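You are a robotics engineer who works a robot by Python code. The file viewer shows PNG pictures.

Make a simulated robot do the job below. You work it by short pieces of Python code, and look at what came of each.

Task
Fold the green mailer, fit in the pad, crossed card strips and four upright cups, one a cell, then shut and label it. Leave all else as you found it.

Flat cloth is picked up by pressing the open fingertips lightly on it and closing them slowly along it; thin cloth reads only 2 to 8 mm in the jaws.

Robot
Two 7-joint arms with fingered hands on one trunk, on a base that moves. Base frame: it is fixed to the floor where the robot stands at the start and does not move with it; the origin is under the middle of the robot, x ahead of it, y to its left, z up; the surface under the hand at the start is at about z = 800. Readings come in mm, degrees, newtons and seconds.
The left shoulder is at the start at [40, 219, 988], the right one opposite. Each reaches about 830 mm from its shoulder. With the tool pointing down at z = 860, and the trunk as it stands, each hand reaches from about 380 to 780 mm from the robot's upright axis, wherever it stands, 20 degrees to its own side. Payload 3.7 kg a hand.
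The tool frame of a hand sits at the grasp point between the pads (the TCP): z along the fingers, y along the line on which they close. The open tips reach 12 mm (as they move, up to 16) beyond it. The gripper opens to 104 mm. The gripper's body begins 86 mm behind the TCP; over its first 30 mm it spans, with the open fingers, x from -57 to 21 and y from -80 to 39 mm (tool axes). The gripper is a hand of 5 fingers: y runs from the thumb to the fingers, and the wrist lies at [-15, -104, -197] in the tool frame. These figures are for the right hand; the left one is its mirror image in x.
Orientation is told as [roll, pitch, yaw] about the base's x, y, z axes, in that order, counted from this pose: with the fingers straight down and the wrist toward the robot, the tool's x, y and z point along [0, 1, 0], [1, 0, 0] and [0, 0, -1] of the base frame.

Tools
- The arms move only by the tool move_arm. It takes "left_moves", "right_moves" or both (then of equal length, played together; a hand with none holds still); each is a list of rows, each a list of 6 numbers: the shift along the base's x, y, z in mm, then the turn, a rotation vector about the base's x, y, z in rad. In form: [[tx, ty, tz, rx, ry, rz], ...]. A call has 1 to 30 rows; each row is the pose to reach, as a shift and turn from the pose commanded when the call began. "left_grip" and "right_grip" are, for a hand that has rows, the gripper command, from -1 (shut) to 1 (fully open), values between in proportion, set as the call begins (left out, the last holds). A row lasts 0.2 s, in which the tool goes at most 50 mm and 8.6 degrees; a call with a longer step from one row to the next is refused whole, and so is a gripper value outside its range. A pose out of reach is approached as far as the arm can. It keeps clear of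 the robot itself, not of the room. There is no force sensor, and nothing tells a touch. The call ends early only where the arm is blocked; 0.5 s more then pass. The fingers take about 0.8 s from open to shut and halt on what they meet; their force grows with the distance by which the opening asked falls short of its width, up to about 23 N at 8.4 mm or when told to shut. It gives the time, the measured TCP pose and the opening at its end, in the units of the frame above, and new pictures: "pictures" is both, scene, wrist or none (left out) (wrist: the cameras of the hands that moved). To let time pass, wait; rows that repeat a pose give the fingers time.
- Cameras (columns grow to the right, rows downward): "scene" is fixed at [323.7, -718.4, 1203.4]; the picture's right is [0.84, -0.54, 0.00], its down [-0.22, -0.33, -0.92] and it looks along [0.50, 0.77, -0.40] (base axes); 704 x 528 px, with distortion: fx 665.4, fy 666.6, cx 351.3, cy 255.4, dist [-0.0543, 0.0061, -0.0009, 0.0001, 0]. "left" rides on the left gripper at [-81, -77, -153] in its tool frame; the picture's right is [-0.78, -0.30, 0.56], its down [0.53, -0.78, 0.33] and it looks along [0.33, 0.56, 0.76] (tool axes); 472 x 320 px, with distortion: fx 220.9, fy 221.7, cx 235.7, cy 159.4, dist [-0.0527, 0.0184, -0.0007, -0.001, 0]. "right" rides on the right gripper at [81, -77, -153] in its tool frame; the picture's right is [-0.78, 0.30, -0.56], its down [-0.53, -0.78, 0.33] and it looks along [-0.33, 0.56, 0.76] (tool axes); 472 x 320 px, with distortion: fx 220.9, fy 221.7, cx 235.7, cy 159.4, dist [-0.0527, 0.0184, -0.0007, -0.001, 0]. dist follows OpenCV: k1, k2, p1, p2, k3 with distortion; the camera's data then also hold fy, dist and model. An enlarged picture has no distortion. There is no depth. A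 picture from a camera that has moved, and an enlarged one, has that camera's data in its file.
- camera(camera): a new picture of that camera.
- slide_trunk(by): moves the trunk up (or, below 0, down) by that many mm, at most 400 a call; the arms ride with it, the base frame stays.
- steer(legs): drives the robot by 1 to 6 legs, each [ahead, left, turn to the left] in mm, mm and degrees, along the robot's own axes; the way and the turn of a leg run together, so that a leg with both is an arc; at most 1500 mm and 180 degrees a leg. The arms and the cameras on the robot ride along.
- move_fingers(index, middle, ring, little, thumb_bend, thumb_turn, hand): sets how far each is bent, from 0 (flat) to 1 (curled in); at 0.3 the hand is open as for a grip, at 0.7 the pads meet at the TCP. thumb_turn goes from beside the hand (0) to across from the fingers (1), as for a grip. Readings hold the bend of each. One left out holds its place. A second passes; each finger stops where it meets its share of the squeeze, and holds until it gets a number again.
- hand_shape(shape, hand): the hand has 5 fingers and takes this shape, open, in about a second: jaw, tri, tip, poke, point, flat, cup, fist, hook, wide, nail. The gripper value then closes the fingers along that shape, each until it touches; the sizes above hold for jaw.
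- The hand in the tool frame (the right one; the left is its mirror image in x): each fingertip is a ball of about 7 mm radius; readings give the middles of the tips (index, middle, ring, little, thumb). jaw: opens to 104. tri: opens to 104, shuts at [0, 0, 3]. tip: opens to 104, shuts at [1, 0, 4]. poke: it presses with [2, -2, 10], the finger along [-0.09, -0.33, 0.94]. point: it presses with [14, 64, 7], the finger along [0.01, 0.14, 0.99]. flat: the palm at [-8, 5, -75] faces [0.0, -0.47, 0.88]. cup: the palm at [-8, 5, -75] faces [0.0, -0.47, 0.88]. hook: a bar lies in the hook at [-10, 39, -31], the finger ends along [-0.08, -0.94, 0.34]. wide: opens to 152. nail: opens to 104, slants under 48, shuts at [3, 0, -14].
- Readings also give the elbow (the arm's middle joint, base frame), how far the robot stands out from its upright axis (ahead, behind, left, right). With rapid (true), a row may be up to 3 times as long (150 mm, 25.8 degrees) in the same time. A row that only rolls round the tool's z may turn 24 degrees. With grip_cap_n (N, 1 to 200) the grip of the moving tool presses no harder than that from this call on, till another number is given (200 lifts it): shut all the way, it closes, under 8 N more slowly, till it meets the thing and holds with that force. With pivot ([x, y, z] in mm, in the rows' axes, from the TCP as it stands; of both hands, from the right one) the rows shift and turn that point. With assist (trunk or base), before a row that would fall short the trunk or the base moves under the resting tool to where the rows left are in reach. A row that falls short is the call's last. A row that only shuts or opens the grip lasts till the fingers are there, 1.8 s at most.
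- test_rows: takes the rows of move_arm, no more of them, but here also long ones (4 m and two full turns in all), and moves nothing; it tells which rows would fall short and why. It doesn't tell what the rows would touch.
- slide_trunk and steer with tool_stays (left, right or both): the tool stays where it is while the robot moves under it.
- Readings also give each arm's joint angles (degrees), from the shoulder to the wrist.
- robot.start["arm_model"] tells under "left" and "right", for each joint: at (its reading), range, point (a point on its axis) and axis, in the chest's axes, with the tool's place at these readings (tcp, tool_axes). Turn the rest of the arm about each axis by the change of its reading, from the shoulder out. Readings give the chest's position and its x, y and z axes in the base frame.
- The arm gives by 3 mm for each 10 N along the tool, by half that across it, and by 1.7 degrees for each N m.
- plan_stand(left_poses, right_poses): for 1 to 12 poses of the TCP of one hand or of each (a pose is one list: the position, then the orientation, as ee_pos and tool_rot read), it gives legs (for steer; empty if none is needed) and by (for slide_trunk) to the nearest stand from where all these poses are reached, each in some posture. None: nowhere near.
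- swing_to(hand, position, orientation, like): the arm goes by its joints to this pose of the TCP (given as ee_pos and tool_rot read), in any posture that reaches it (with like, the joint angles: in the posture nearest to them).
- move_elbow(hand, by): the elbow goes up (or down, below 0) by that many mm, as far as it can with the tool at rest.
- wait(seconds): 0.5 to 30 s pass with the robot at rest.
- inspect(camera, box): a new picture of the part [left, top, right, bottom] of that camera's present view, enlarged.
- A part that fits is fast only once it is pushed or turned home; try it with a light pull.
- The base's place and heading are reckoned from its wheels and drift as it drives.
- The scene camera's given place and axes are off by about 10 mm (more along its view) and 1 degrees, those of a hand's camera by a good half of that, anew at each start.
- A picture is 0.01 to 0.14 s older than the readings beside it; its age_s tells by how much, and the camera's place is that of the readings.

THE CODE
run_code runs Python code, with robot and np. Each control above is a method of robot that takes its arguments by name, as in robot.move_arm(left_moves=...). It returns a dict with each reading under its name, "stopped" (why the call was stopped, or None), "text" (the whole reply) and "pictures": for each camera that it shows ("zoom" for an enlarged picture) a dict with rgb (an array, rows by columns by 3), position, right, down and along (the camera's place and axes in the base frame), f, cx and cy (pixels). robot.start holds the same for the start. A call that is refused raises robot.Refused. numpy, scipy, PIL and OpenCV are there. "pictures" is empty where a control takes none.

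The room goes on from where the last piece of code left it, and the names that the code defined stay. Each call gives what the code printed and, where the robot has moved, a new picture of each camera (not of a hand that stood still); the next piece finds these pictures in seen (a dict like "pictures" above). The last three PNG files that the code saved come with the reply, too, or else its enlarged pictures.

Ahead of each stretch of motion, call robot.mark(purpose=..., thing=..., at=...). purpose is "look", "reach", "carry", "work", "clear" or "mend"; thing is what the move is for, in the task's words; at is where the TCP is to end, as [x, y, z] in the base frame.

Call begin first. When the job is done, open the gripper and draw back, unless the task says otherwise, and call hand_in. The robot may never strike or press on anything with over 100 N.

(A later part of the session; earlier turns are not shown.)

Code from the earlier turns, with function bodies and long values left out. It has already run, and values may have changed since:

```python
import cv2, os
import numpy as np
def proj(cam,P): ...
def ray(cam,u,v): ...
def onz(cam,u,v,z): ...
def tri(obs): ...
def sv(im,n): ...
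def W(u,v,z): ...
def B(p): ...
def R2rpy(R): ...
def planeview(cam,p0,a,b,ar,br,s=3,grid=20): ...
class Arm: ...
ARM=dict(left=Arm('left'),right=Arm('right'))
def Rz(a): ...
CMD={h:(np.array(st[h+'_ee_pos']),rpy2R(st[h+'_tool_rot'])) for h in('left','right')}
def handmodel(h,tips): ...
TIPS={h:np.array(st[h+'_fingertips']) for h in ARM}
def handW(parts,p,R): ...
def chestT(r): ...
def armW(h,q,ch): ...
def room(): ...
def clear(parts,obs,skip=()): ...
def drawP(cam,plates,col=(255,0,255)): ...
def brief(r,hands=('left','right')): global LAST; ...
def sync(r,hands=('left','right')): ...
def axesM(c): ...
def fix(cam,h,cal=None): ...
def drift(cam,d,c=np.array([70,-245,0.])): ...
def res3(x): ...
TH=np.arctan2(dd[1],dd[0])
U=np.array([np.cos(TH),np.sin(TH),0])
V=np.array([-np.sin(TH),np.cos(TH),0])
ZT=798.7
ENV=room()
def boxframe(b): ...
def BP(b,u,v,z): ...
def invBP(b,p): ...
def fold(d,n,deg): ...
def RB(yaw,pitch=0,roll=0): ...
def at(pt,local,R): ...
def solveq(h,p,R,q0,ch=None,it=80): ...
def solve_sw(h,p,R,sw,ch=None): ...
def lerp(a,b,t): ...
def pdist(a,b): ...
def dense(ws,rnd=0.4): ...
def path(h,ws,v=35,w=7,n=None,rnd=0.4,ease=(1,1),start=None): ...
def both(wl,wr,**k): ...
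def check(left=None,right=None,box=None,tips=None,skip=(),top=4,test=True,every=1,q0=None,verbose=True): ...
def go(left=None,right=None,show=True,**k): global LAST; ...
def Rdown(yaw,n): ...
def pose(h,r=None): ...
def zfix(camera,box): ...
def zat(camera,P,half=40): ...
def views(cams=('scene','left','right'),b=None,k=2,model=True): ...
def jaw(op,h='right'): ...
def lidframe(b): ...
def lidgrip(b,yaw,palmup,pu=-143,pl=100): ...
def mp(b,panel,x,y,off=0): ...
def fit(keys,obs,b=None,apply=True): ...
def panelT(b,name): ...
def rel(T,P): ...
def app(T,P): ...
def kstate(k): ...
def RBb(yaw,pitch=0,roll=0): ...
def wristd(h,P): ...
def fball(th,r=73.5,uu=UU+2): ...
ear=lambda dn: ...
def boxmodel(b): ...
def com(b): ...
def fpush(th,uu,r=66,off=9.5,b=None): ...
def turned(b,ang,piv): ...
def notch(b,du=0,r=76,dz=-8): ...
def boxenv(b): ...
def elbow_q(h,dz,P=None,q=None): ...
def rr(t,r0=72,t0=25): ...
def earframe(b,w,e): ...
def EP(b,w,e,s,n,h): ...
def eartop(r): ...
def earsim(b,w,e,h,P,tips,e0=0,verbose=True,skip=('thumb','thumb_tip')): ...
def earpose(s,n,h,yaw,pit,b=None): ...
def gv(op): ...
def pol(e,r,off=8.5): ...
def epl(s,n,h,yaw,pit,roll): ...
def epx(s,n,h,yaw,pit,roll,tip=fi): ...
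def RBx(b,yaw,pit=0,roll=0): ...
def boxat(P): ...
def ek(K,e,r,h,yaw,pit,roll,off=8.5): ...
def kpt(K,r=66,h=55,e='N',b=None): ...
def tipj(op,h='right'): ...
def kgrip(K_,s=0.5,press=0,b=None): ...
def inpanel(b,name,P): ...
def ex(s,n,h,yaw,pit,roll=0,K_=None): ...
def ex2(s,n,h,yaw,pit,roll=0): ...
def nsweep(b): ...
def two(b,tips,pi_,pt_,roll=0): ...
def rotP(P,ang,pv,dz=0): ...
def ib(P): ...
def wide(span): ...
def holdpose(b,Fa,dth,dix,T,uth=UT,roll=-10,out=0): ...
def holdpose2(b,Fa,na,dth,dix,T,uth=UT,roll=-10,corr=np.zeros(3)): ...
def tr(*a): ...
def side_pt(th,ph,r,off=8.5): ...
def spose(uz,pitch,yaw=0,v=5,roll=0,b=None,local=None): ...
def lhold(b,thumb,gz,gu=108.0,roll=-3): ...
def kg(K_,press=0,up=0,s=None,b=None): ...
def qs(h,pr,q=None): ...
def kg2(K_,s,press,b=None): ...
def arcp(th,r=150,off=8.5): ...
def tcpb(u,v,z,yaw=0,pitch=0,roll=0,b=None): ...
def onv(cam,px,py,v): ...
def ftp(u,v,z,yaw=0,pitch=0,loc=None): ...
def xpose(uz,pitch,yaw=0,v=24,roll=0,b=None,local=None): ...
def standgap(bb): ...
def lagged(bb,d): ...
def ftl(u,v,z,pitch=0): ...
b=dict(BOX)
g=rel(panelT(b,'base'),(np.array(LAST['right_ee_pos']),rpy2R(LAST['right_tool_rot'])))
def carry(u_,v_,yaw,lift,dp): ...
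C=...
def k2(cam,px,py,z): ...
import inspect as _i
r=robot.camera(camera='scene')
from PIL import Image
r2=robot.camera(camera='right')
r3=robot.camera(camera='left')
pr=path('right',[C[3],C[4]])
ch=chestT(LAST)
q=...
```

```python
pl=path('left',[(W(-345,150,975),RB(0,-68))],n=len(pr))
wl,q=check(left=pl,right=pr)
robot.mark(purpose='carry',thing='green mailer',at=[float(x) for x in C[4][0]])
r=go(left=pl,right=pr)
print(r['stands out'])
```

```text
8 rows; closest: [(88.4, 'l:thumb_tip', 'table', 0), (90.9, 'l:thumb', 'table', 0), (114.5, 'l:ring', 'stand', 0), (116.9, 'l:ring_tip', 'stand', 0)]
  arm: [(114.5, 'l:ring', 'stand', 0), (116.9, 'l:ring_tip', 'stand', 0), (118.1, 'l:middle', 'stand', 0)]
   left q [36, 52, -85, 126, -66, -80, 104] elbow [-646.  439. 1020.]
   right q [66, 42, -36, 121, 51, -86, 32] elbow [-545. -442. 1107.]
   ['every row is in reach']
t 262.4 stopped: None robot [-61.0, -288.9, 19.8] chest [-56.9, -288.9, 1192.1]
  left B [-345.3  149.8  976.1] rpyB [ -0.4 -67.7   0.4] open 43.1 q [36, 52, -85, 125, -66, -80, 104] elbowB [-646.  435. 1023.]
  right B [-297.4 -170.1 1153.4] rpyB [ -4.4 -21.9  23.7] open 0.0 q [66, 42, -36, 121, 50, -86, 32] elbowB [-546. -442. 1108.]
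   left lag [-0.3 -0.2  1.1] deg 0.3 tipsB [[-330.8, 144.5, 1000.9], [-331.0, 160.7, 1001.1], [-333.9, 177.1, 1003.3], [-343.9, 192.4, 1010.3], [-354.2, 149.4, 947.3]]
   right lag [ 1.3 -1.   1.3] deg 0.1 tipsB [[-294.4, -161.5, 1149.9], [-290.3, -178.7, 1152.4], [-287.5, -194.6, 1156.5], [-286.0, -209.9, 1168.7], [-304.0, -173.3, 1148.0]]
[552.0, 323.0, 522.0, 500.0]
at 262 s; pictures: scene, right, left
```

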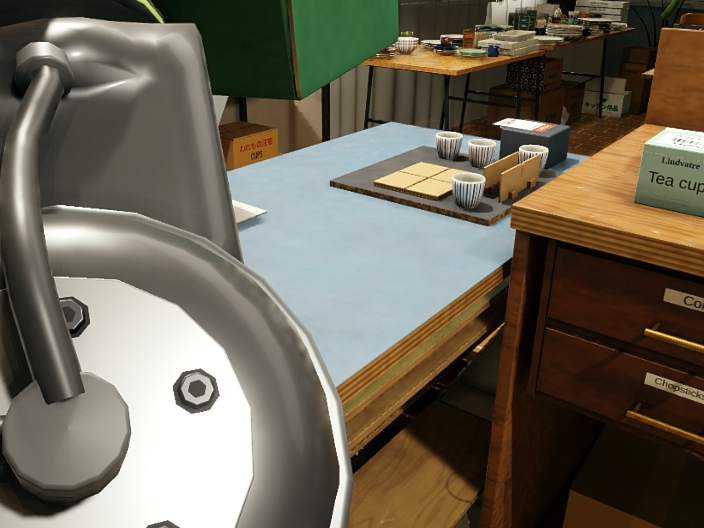

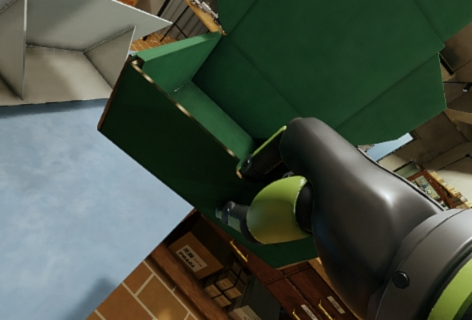

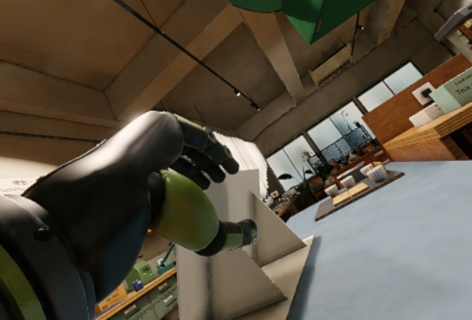

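```python
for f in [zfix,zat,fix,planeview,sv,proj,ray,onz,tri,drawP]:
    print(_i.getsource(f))
SZ1=zfix('scene',[320,100,600,240])
Image.fromarray(SZ1['rgb']).save('a.png'); print(SZ1['rgb'].shape)
st=robot.start['pictures']
Image.fromarray(np.hstack([st['left']['rgb'],st['right']['rgb']])).resize((1888,640)).save('b.png')
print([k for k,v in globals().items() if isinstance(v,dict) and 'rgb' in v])
```

```text
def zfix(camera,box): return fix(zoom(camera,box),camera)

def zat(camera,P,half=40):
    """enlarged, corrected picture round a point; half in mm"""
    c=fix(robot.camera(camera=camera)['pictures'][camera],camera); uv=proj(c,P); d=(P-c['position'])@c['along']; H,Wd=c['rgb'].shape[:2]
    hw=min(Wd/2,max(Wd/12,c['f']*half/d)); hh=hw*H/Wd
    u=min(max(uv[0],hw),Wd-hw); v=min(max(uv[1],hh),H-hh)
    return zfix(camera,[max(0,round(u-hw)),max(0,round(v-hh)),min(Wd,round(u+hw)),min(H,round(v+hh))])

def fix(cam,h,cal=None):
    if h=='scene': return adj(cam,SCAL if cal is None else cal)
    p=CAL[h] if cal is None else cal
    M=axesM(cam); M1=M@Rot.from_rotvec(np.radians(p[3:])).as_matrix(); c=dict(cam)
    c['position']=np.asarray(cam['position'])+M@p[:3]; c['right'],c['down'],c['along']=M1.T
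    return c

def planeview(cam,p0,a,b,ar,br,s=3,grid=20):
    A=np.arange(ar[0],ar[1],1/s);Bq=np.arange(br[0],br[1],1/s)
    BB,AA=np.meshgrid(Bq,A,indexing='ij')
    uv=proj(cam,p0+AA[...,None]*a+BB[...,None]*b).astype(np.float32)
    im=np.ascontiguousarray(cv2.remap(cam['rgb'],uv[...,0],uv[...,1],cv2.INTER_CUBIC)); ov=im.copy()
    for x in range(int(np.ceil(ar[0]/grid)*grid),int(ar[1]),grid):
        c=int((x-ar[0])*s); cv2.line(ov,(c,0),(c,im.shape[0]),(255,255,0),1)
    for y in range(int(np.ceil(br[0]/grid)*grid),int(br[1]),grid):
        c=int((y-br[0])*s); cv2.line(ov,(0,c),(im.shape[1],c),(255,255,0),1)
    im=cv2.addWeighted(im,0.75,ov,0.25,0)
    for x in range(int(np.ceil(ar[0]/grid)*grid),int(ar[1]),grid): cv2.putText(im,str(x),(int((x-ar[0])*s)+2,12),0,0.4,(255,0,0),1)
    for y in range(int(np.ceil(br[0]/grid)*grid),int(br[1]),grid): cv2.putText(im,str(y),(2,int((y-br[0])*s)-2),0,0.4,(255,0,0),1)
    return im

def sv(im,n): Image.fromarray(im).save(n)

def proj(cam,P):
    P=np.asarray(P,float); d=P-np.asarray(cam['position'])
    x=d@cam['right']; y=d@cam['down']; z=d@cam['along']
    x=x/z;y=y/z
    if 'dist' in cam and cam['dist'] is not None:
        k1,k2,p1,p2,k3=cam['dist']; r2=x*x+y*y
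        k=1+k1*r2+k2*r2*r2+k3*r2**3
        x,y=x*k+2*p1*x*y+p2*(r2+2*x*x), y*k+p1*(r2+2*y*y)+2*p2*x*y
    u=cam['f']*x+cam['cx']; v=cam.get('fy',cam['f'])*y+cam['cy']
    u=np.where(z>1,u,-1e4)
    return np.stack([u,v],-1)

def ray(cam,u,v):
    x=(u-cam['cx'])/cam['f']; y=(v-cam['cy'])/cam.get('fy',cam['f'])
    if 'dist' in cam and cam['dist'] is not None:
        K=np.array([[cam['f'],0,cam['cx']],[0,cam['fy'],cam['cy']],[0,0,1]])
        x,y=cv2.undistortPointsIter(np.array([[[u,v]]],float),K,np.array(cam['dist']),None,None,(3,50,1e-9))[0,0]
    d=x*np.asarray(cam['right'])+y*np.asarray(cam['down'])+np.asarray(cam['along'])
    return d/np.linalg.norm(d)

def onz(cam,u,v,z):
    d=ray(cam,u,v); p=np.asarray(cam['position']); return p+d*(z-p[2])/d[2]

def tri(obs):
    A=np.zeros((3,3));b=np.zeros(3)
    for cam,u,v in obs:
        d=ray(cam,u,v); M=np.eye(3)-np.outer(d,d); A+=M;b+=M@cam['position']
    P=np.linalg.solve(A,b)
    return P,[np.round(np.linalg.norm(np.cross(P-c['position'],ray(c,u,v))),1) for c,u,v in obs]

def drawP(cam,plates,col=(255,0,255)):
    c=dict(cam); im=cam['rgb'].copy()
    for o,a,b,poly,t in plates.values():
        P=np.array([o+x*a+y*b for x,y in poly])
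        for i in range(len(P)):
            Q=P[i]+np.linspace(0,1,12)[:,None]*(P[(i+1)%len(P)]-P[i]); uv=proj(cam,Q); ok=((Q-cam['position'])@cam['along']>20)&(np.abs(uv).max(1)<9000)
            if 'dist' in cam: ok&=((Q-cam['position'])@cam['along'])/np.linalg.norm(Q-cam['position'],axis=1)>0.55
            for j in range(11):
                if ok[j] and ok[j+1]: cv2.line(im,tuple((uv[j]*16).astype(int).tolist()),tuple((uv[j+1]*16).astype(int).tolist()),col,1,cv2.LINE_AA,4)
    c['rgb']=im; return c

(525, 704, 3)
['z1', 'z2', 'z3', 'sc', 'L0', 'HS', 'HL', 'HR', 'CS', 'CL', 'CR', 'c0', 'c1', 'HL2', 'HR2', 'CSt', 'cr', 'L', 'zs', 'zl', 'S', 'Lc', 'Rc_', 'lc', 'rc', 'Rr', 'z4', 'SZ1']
at 262 s; pictures: a.png, b.png
```

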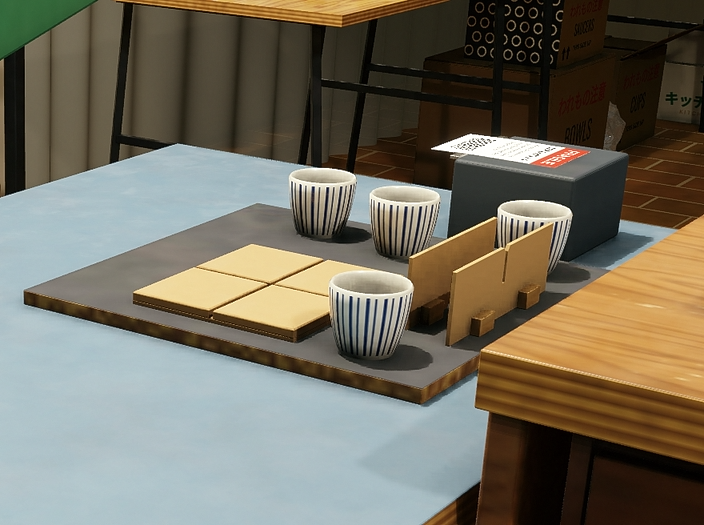

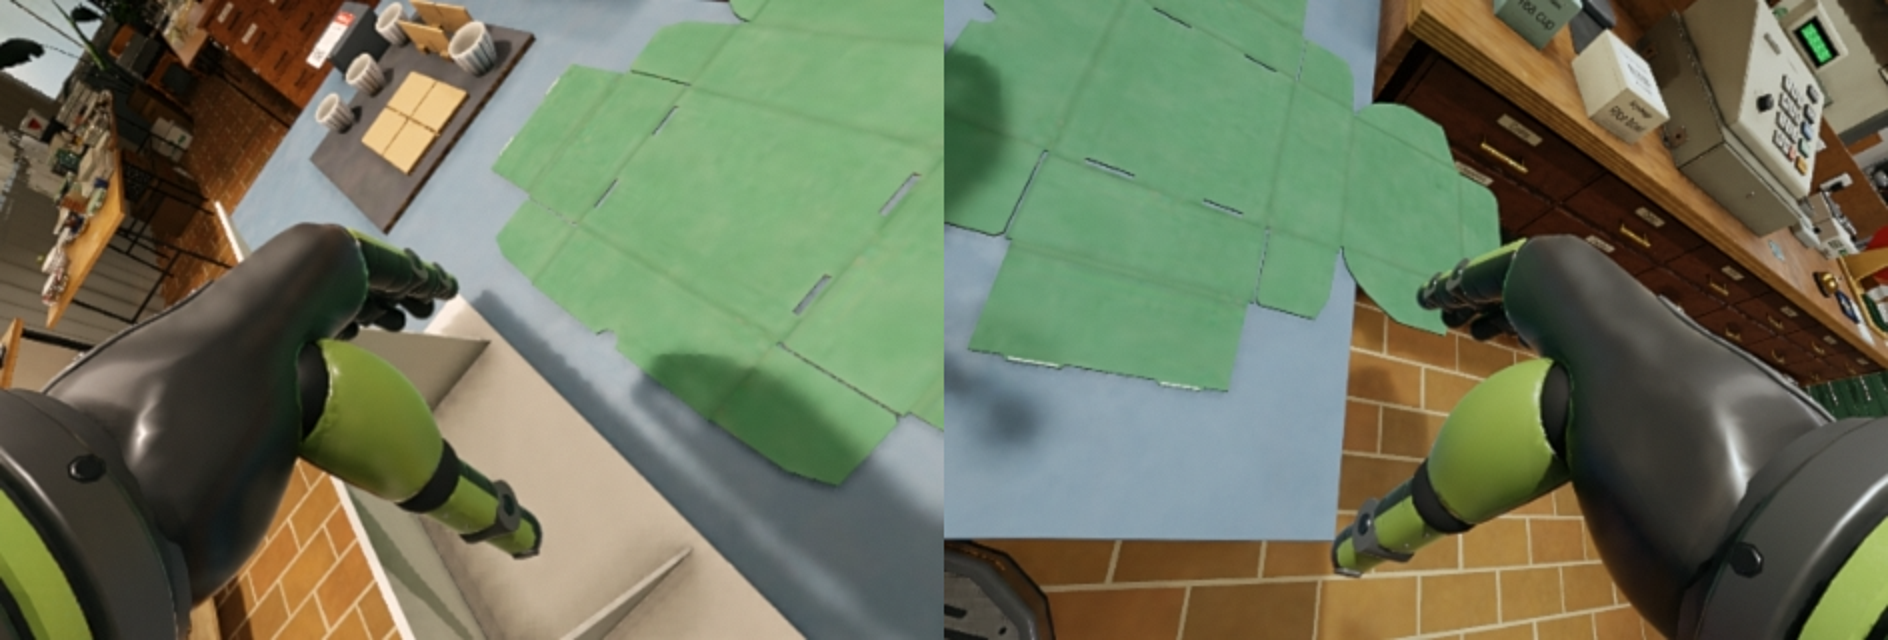

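```python
def robB(r):
    x,y,h=r['robot x, y, heading']; p=B(np.array([x,y,0.])); return np.array([p[0],p[1],h-np.degrees(TH)])
def leg(a,c):
    "leg along the robot's own axes that ends at pose c (u,v,heading), from pose a; arc model"
    dth=np.radians((c[2]-a[2]+180)%360-180); d=Rz(-a[2])[:2,:2]@(np.array(c[:2])-a[:2])
    if abs(dth)<1e-4: return [float(d[0]),float(d[1]),0.0]
    s,k=np.sin(dth)/dth,(1-np.cos(dth))/dth
    v=np.linalg.solve([[s,-k],[k,s]],d); return [float(v[0]),float(v[1]),float(np.degrees(dth))]
a=robB(LAST); print(a)
l1=leg(a,(-770,260,45)); print(l1)
robot.mark(purpose='carry',thing='green mailer',at=[float(x) for x in W(820,330,835)])
r=robot.steer(legs=[l1]); brief(r); sync(r); print(robB(r), r['stands out'])
def snap(h): return fix(robot.camera(camera=h)['pictures'][h],h)
Lc=snap('left'); Rr=snap('right')
sv(cv2.resize(Lc['rgb'],None,fx=2.5,fy=2.5,interpolation=cv2.INTER_CUBIC),'a.png'); sv(cv2.resize(Rr['rgb'],None,fx=2.5,fy=2.5,interpolation=cv2.INTER_CUBIC),'b.png')
```

```text
[-8.14246210e+02 -1.66755194e+01  3.57159517e-01]
[151.2987916073045, 244.35847201131423, 44.64284048270895]
t 265.3 stopped: None robot [-105.8, -18.6, 62.6] chest [-108.2, -11.2, 1191.5]
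  left B [-542.7  702.8  975.9] rpyB [ -0.4 -67.7  43.7] open 43.1 q [36, 52, -85, 125, -66, -80, 104] elbowB [-962.  703. 1023.]
  right B [-290.   503.6 1153.7] rpyB [ -4.4 -21.9  67.1] open 0.0 q [66, 42, -36, 121, 50, -86, 32] elbowB [-280.  137. 1106.]
[-766.51768732  253.12277215   43.15715952] [553.0, 323.0, 522.0, 499.0]
at 265 s; pictures: scene, right, left, a.png, b.png
```

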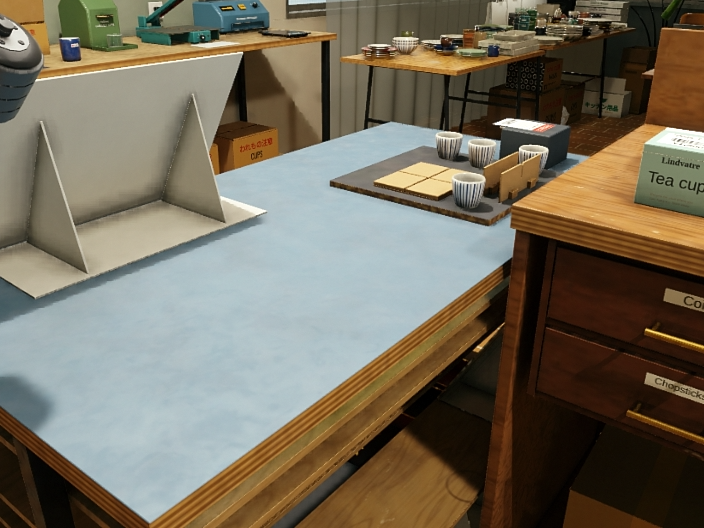

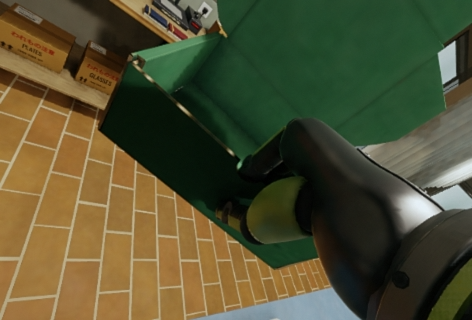

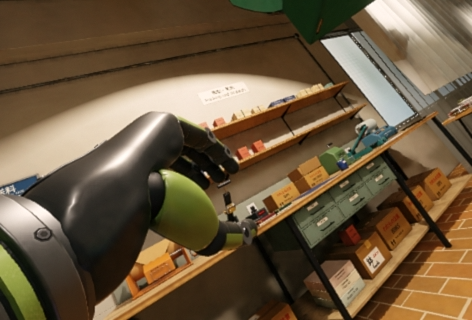

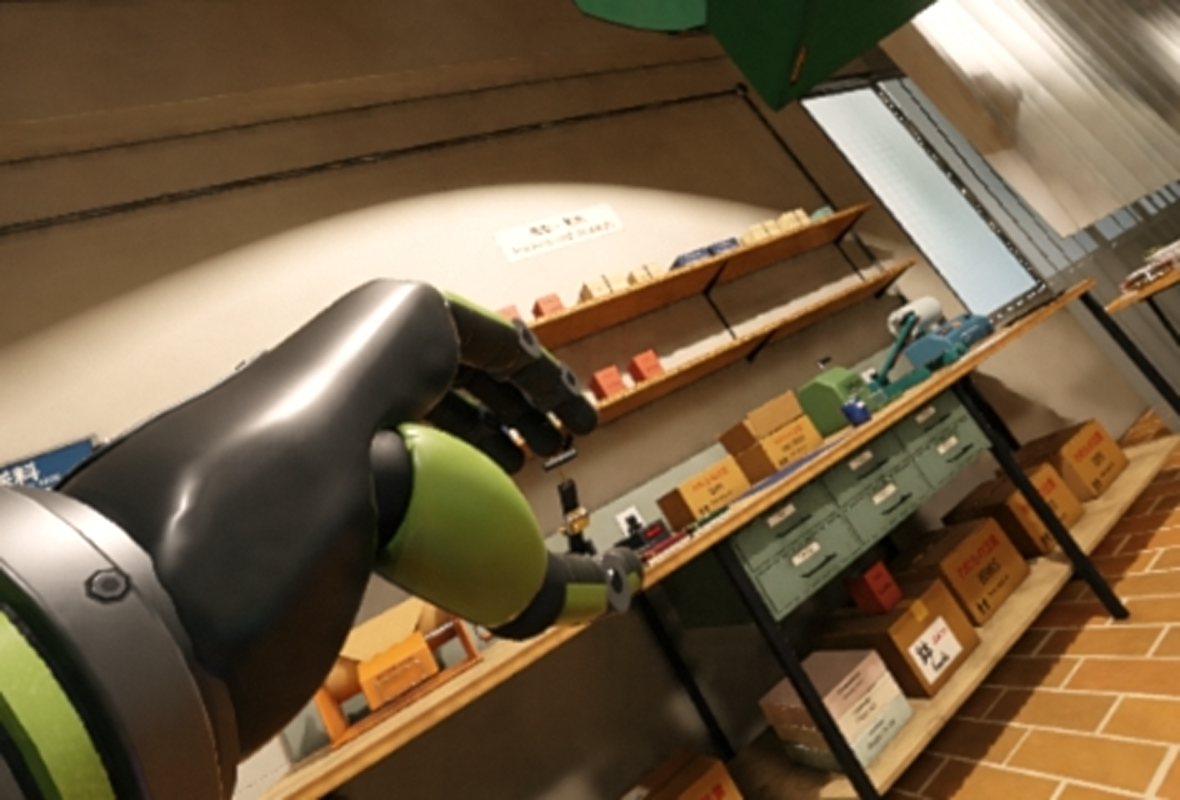

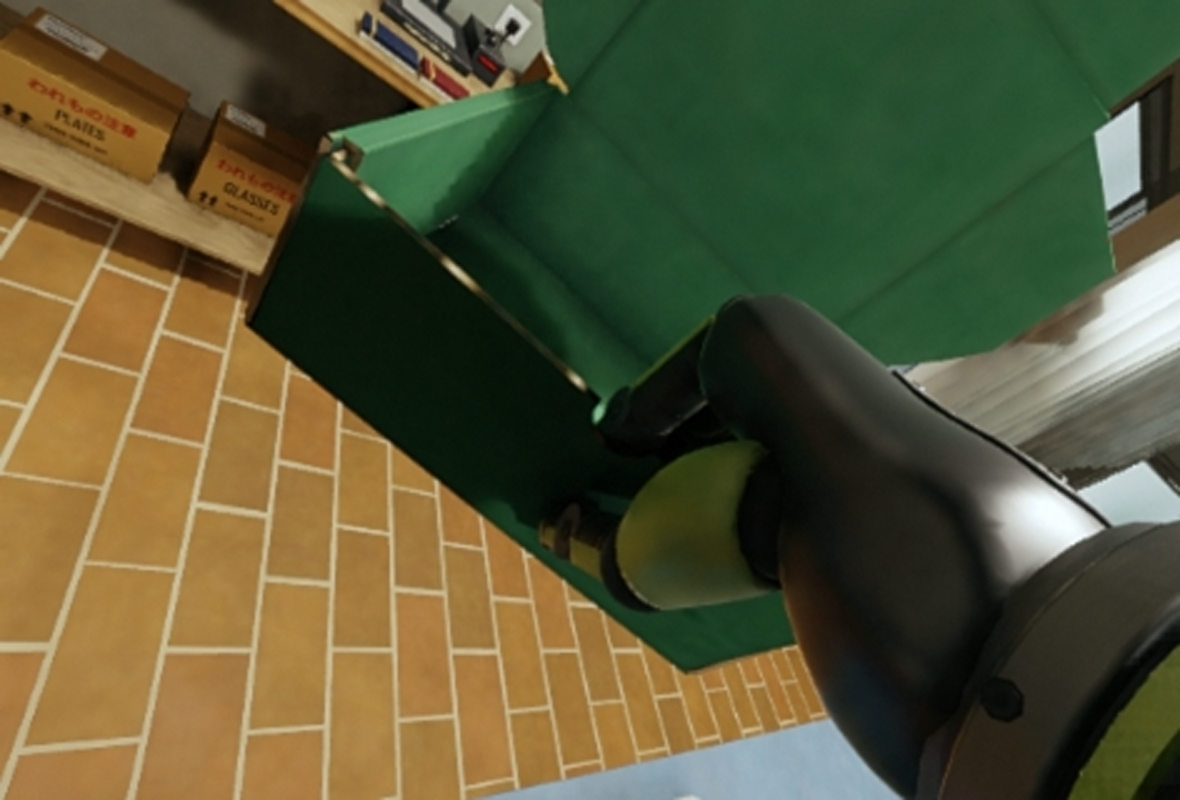

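```python
for p in [(1125,617),(878,800)]: print('bench leg foot',B(onz(Lc,p[0]/2.5,p[1]/2.5,0)).round())
for zz in (100,150):
    for p in [(0,165),(260,272)]: print('shelf edge',zz,B(onz(Rr,p[0]/2.5,p[1]/2.5,zz)).round())
for zz in (850,900):
    for p in [(275,0),(420,108)]: print('bench top',zz,B(onz(Rr,p[0]/2.5,p[1]/2.5,zz)).round())
for p in [(470,799),(830,718)]: print('table edge',B(onz(Rr,p[0]/2.5,p[1]/2.5,ZT)).round())
sv(planeview(Rr,W(0,0,0),U,V,(-1400,1400),(300,2000),s=0.35,grid=200),'a.png')
def bodyparts(r,extra=None):
    "spheres of both arms and hands in the robot's own axes"
    x,y,h=r['robot x, y, heading']; ch=chestT(r); out={}
    for hd in ARM:
        P={**handW(handmodel(hd,TIPS[hd]),*CMD[hd]),**armW(hd,np.array(r[hd+'_joint angles']),ch)}
        for k,S in P.items(): out[hd[0]+':'+k]=np.hstack([(S[:,:3]-[x,y,0])@Rz(h),S[:,3:]])
    for k,S in (extra or {}).items(): out[k]=np.hstack([(S[:,:3]-[x,y,0])@Rz(h),S[:,3:]])
    t=np.linspace(0,2*np.pi,24,endpoint=False)
    rad=np.where(np.cos(t)<-0.3,326,290)
    out['base']=np.stack([rad*np.cos(t),rad*np.sin(t),780+0*t,0*t],1)
    return out
def boxspheres():
    T0=panelT(b,'base'); Tg=app(T0,g); out=[]
    for k,(o,a_,c_,poly,t) in boxmodel(b).items():
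        P=np.array([o+x*a_+y*c_ for x,y in poly]); P=np.vstack([P,(P+np.roll(P,1,0))/2])
        out.append((P-Tg[0])@Tg[1]@CMD['right'][1].T+CMD['right'][0])
    P=np.vstack(out); return np.hstack([P,np.full((len(P),1),2.)])
def drivecheck(r,legs,extra=None,env=None,n=14):
    bp=bodyparts(r,extra); a=robB(r); env=env or ENV
    for l in legs:
        worst={}
        for t in np.linspace(0,1,n)[1:]:
            dth=np.radians(l[2])*t
            s,k=(np.sin(dth)/dth,(1-np.cos(dth))/dth) if abs(dth)>1e-6 else (1,0)
            d=Rz(a[2])[:2,:2]@(np.array([[s,-k],[k,s]])@np.array(l[:2])*t); c=a+np.r_[d,l[2]*t]
            Rw=Rz(c[2]+np.degrees(TH)); o=W(c[0],c[1],0)
            P={k_:np.hstack([S[:,:3]@Rw.T+o,S[:,3:]]) for k_,S in bp.items()}
            for dd,k_,ob in clear(P,env)[:8]:
                if ob not in worst or dd<worst[ob][0]: worst[ob]=(dd,k_,round(t,2))
        a=c; print(np.round(l),'->',a.round(),sorted((v,k) for k,v in worst.items())[:4])
ENV['bench']=(W(0,0,450),U,V,[(-1200,1450),(2000,1450),(2000,2100),(-1200,2100)],450)
a=robB(LAST); wp=[(-800,620,20),(-480,900,0),(1000,900,0)]
legs=[]; 
for c in wp: legs.append(leg(a,c)); a=np.array(c,float)
drivecheck(LAST,legs,{'box':boxspheres()})
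```

```text
bench leg foot [1155. 1699.    0.]
bench leg foot [ 279. 2000.    0.]
shelf edge 100 [-686. 1841.  100.]
shelf edge 100 [-142. 1832.  100.]
shelf edge 150 [-675. 1780.  150.]
shelf edge 150 [-154. 1771.  150.]
bench top 850 [-375. 1618.  850.]
bench top 850 [ -95. 1587.  850.]
bench top 900 [-380. 1473.  900.]
bench top 900 [-135. 1446.  900.]
table edge [-99. 448. 799.]
table edge [644. 434. 799.]
[165. 332. -23.] -> [-800.  620.   20.] [((73.5, 'r:upper', np.float64(0.38)), 'stand'), ((107.9, 'base', np.float64(0.08)), 'table'), ((183.7, 'r:upper', np.float64(0.23)), 'gusN'), ((292.3, 'r:upper', np.float64(1.0)), 'standfoot')]
[366. 221. -20.] -> [-480.  900.    0.] [((95.5, 'l:upper', np.float64(1.0)), 'bench'), ((103.7, 'r:upper', np.float64(0.38)), 'stand'), ((127.8, 'base', np.float64(0.54)), 'table'), ((152.8, 'r:upper', np.float64(0.77)), 'gusN')]
[1480.    0.    0.] -> [1000.  900.    0.] [((95.5, 'l:upper', np.float64(0.08)), 'bench'), ((148.1, 'r:upper', np.float64(0.08)), 'stand'), ((150.0, 'base', np.float64(0.08)), 'table'), ((158.1, 'r:upper', np.float64(0.23)), 'gusF')]
at 265 s; pictures: a.png
```

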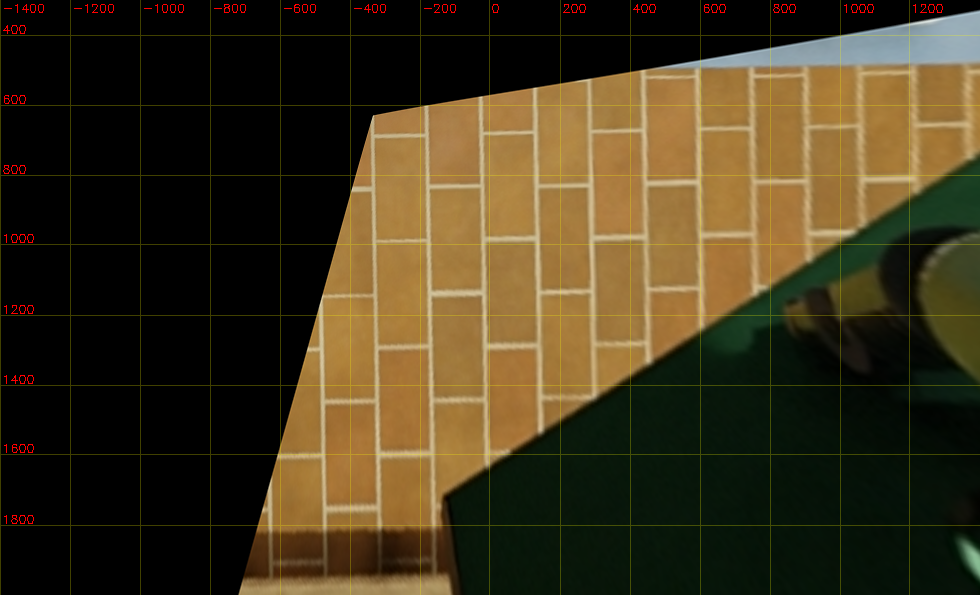

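```python
ENV['bench']=(W(0,0,450),U,V,[(-1200,1580),(2000,1580),(2000,2200),(-1200,2200)],450)
a=robB(LAST); wp=[(-830,660,20),(-450,960,0),(700,960,0),(1000,900,-35)]
legs=[]
for c in wp: legs.append(leg(a,c)); a=np.array(c,float)
drivecheck(LAST,legs,{'box':boxspheres()})
r=robot.steer(legs=legs); brief(r); sync(r); print(robB(r), r['stands out'])
Lc=snap('left'); Rr=snap('right')
sv(cv2.resize(Lc['rgb'],None,fx=2.5,fy=2.5,interpolation=cv2.INTER_CUBIC),'a.png'); sv(cv2.resize(Rr['rgb'],None,fx=2.5,fy=2.5,interpolation=cv2.INTER_CUBIC),'b.png')
```

```text
[160. 382. -23.] -> [-830.  660.   20.] [((75.4, 'r:upper', np.float64(0.23)), 'stand'), ((110.8, 'base', np.float64(0.08)), 'table'), ((184.8, 'r:upper', np.float64(0.15)), 'gusN'), ((294.3, 'r:upper', np.float64(0.77)), 'standfoot')]
[428. 231. -20.] -> [-450.  960.    0.] [((143.3, 'r:upper', np.float64(0.38)), 'stand'), ((144.3, 'l:upper', np.float64(1.0)), 'bench'), ((169.1, 'base', np.float64(0.46)), 'table'), ((188.0, 'r:upper', np.float64(0.69)), 'gusN')]
[1150.    0.    0.] -> [700. 960.   0.] [((144.3, 'l:upper', np.float64(0.08)), 'bench'), ((199.4, 'r:upper', np.float64(0.08)), 'stand'), ((206.7, 'r:upper', np.float64(0.23)), 'gusF'), ((209.8, 'r:upper', np.float64(0.08)), 'gusN')]
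[309.  34. -35.] -> [1000.  900.  -35.] [((149.4, 'l:upper', np.float64(0.08)), 'bench'), ((166.4, 'base', np.float64(1.0)), 'table')]
t 279.1 stopped: None robot [1308.9, 1178.0, -16.7] chest [1309.9, 1177.7, 1191.5]
  left B [1441.6  769.7  972.9] rpyB [ -0.4 -67.8 -35.8] open 43.1 q [36, 52, -85, 125, -66, -80, 104] elbowB [1369. 1182. 1023.]
  right B [1290.7  483.  1153.2] rpyB [ -4.3 -21.9 -12.5] open 0.0 q [66, 42, -36, 121, 50, -86, 32] elbowB [ 929.  412. 1108.]
[965.81548685 910.57955681 -36.14284048] [553.0, 322.0, 522.0, 499.0]
at 279 s; pictures: scene, right, left, a.png, b.png
```

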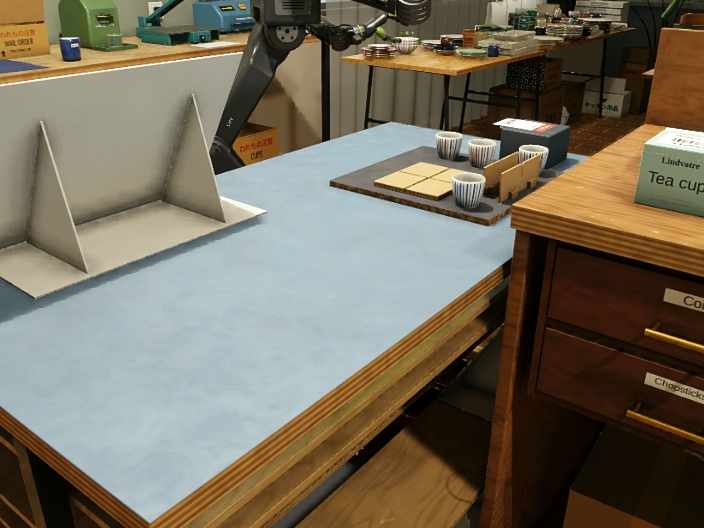

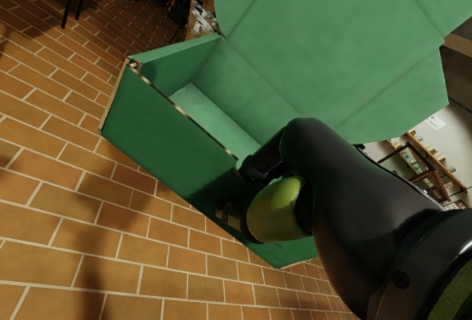

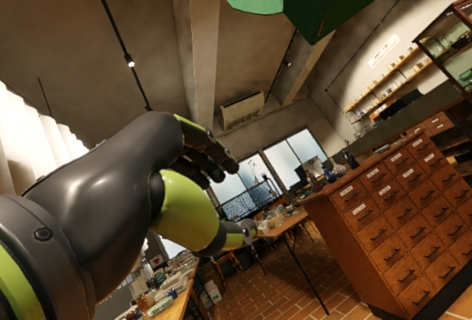

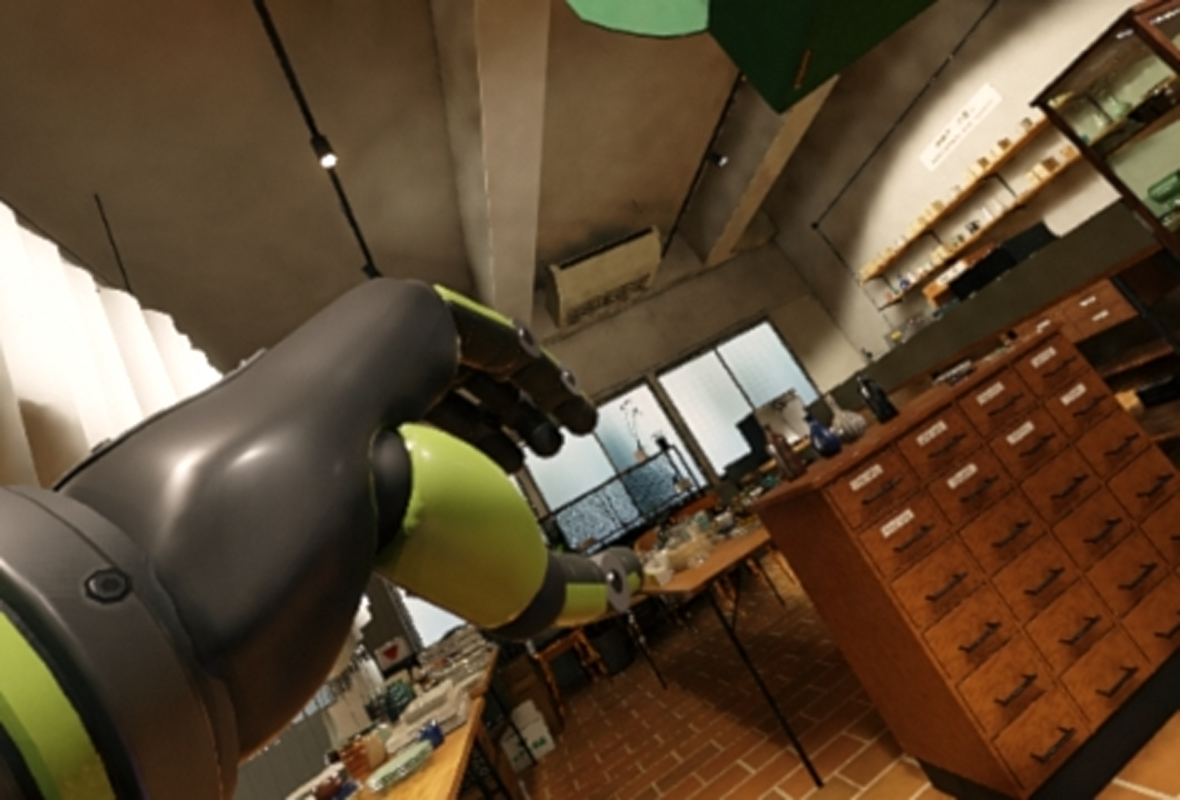

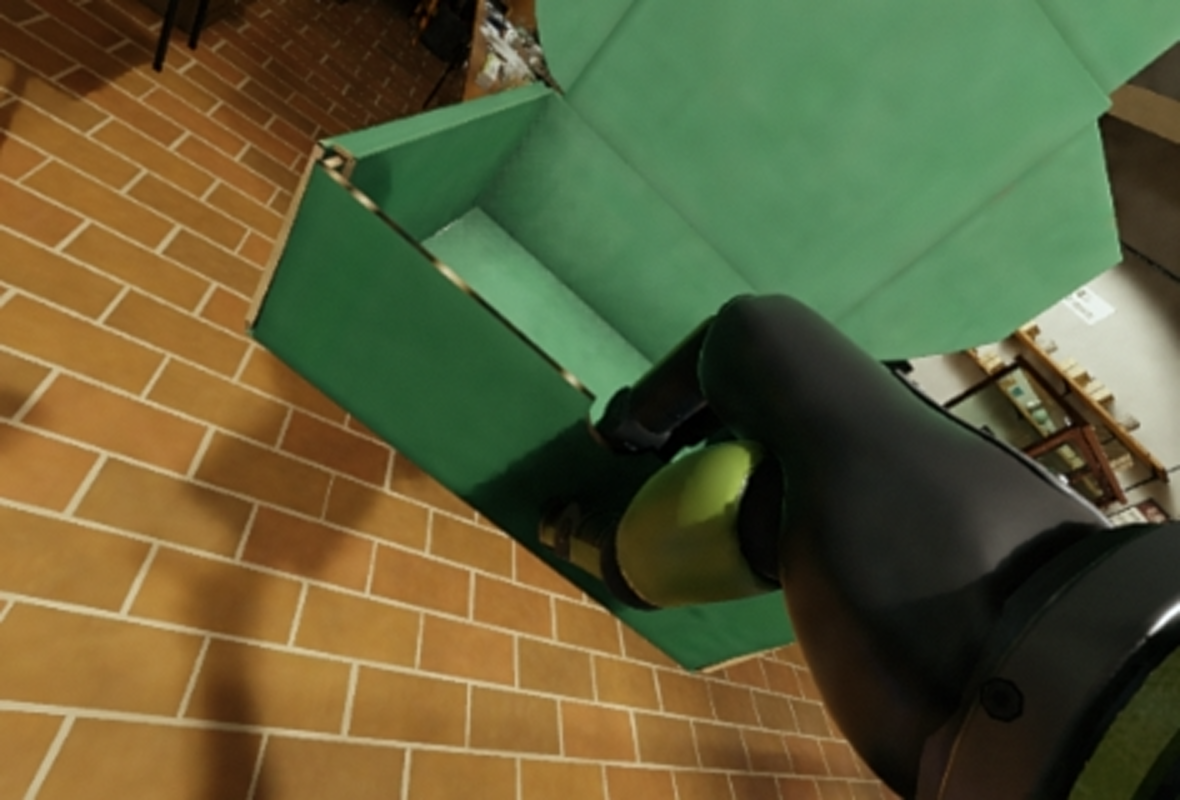

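```python
for p in [(918,762),(960,799),(1179,695),(1080,795),(820,785)]: print('chest/leg foot',p,B(onz(Lc,p[0]/2.5,p[1]/2.5,0)).round())
for p in [(158,70),(192,48)]: print('dish table leg',B(onz(Rr,p[0]/2.5,p[1]/2.5,0)).round())
sv(planeview(Rr,W(0,0,0),U,V,(700,3000),(-1200,1400),s=0.3,grid=200),'a.png')
sv(planeview(Lc,W(0,0,0),U,V,(700,3500),(-1800,1000),s=0.3,grid=200),'b.png')
S0=fix(robot.start['pictures']['left'],'left')
sv(planeview(S0,W(0,0,0),U,V,(700,3500),(-1800,1000),s=0.3,grid=200),'c.png')
```

```text
chest/leg foot (918, 762) [2861.   40.    0.]
chest/leg foot (960, 799) [2659.   94.    0.]
chest/leg foot (1179, 695) [2435. -401.    0.]
chest/leg foot (1080, 795) [2443.  -38.    0.]
chest/leg foot (820, 785) [3082.  253.    0.]
dish table leg [3478. 1141.   -0.]
dish table leg [3774. 1139.    0.]
at 279 s; pictures: a.png, b.png, c.png
```

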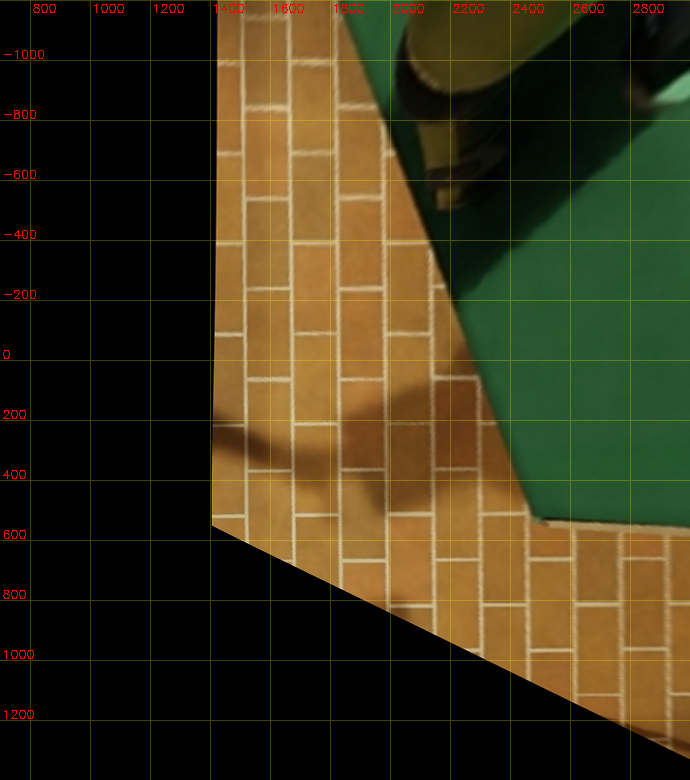

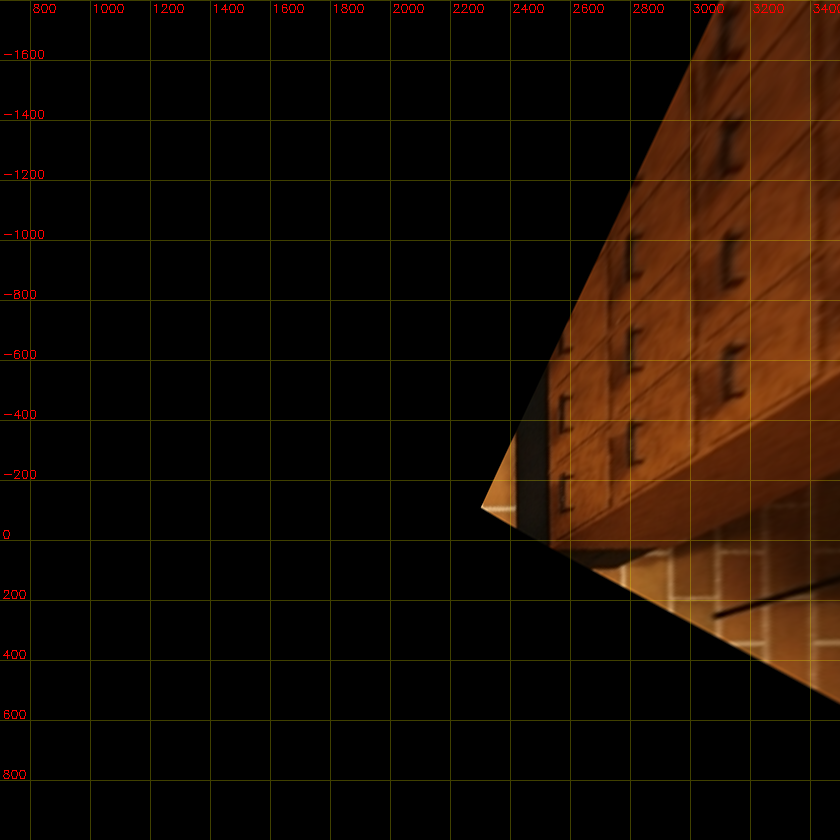

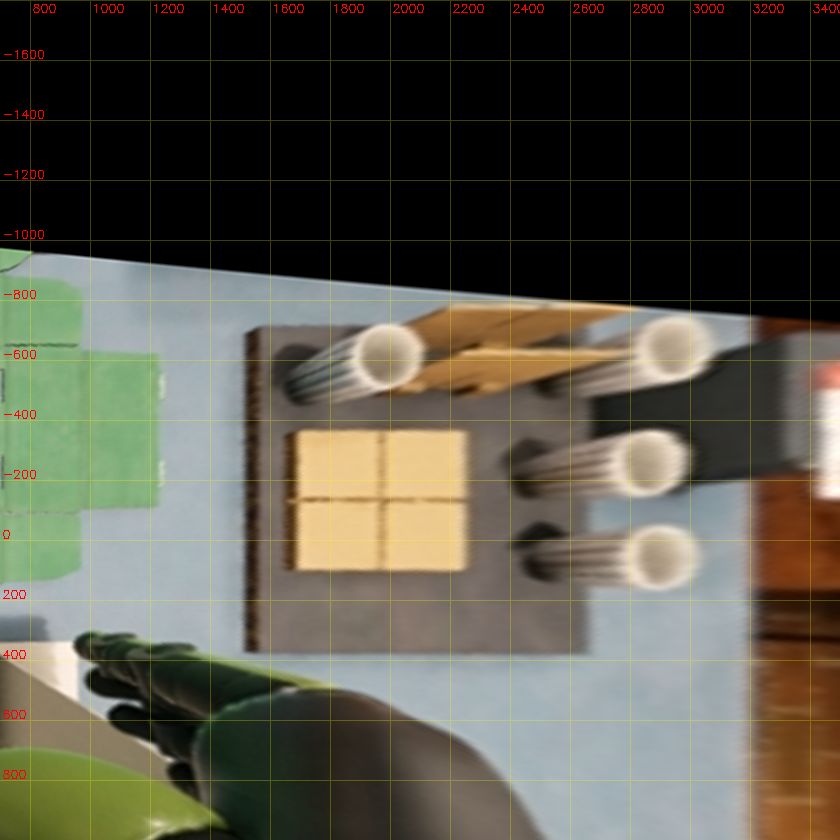

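```python
ENV['chest']=(W(0,0,500),U,V,[(2400,-1200),(2800,-1200),(2800,100),(2400,100)],500)
ENV['cabback']=(W(0,0,900),U,V,[(830,-1500),(950,-1500),(950,-192),(830,-192)],300)
ENV['lbox']=(W(0,0,845),U,V,[(720,-80),(870,-80),(870,100),(720,100)],50)
a=robB(LAST); wp=[(1370,560,-105),(1370,200,-180)]
legs=[]
for c in wp: legs.append(leg(a,c)); a=np.array(c,float)
drivecheck(LAST,legs,{'box':boxspheres()})
r=robot.steer(legs=legs); brief(r); sync(r); print(robB(r), r['stands out'])
Lc=snap('left'); Rr=snap('right')
sv(cv2.resize(Lc['rgb'],None,fx=2.5,fy=2.5,interpolation=cv2.INTER_CUBIC),'a.png'); sv(cv2.resize(Rr['rgb'],None,fx=2.5,fy=2.5,interpolation=cv2.INTER_CUBIC),'b.png')
```

```text
[494. 281. -69.] -> [1370.  560. -105.] [((126.7, 'box', np.float64(1.0)), 'cabback'), ((166.0, 'base', np.float64(0.08)), 'table'), ((253.3, 'box', np.float64(1.0)), 'lbox'), ((351.0, 'base', np.float64(0.08)), 'bench')]
[236. 307. -75.] -> [1370.  200. -180.] [((56.8, 'l:thumb_tip', np.float64(1.0)), 'lbox'), ((131.6, 'box', np.float64(0.31)), 'cabback'), ((197.8, 'base', np.float64(0.08)), 'table')]
t 286.2 stopped: None robot [1924.0, 649.9, -159.1] chest [1924.5, 647.0, 1191.9]
  left B [907.7  26.1 974.5] rpyB [  -0.4  -67.7 -178. ] open 43.1 q [36, 52, -85, 125, -66, -80, 104] elbowB [1217. -256. 1025.]
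  right B [ 851.9  343.9 1153.5] rpyB [  -4.5  -21.9 -154.8] open 0.0 q [66, 42, -36, 121, 50, -86, 32] elbowB [1093.  620. 1105.]
[1370.05212609  207.84891176 -178.54284048] [553.0, 323.0, 522.0, 499.0]
at 286 s; pictures: scene, right, left, a.png, b.png
```

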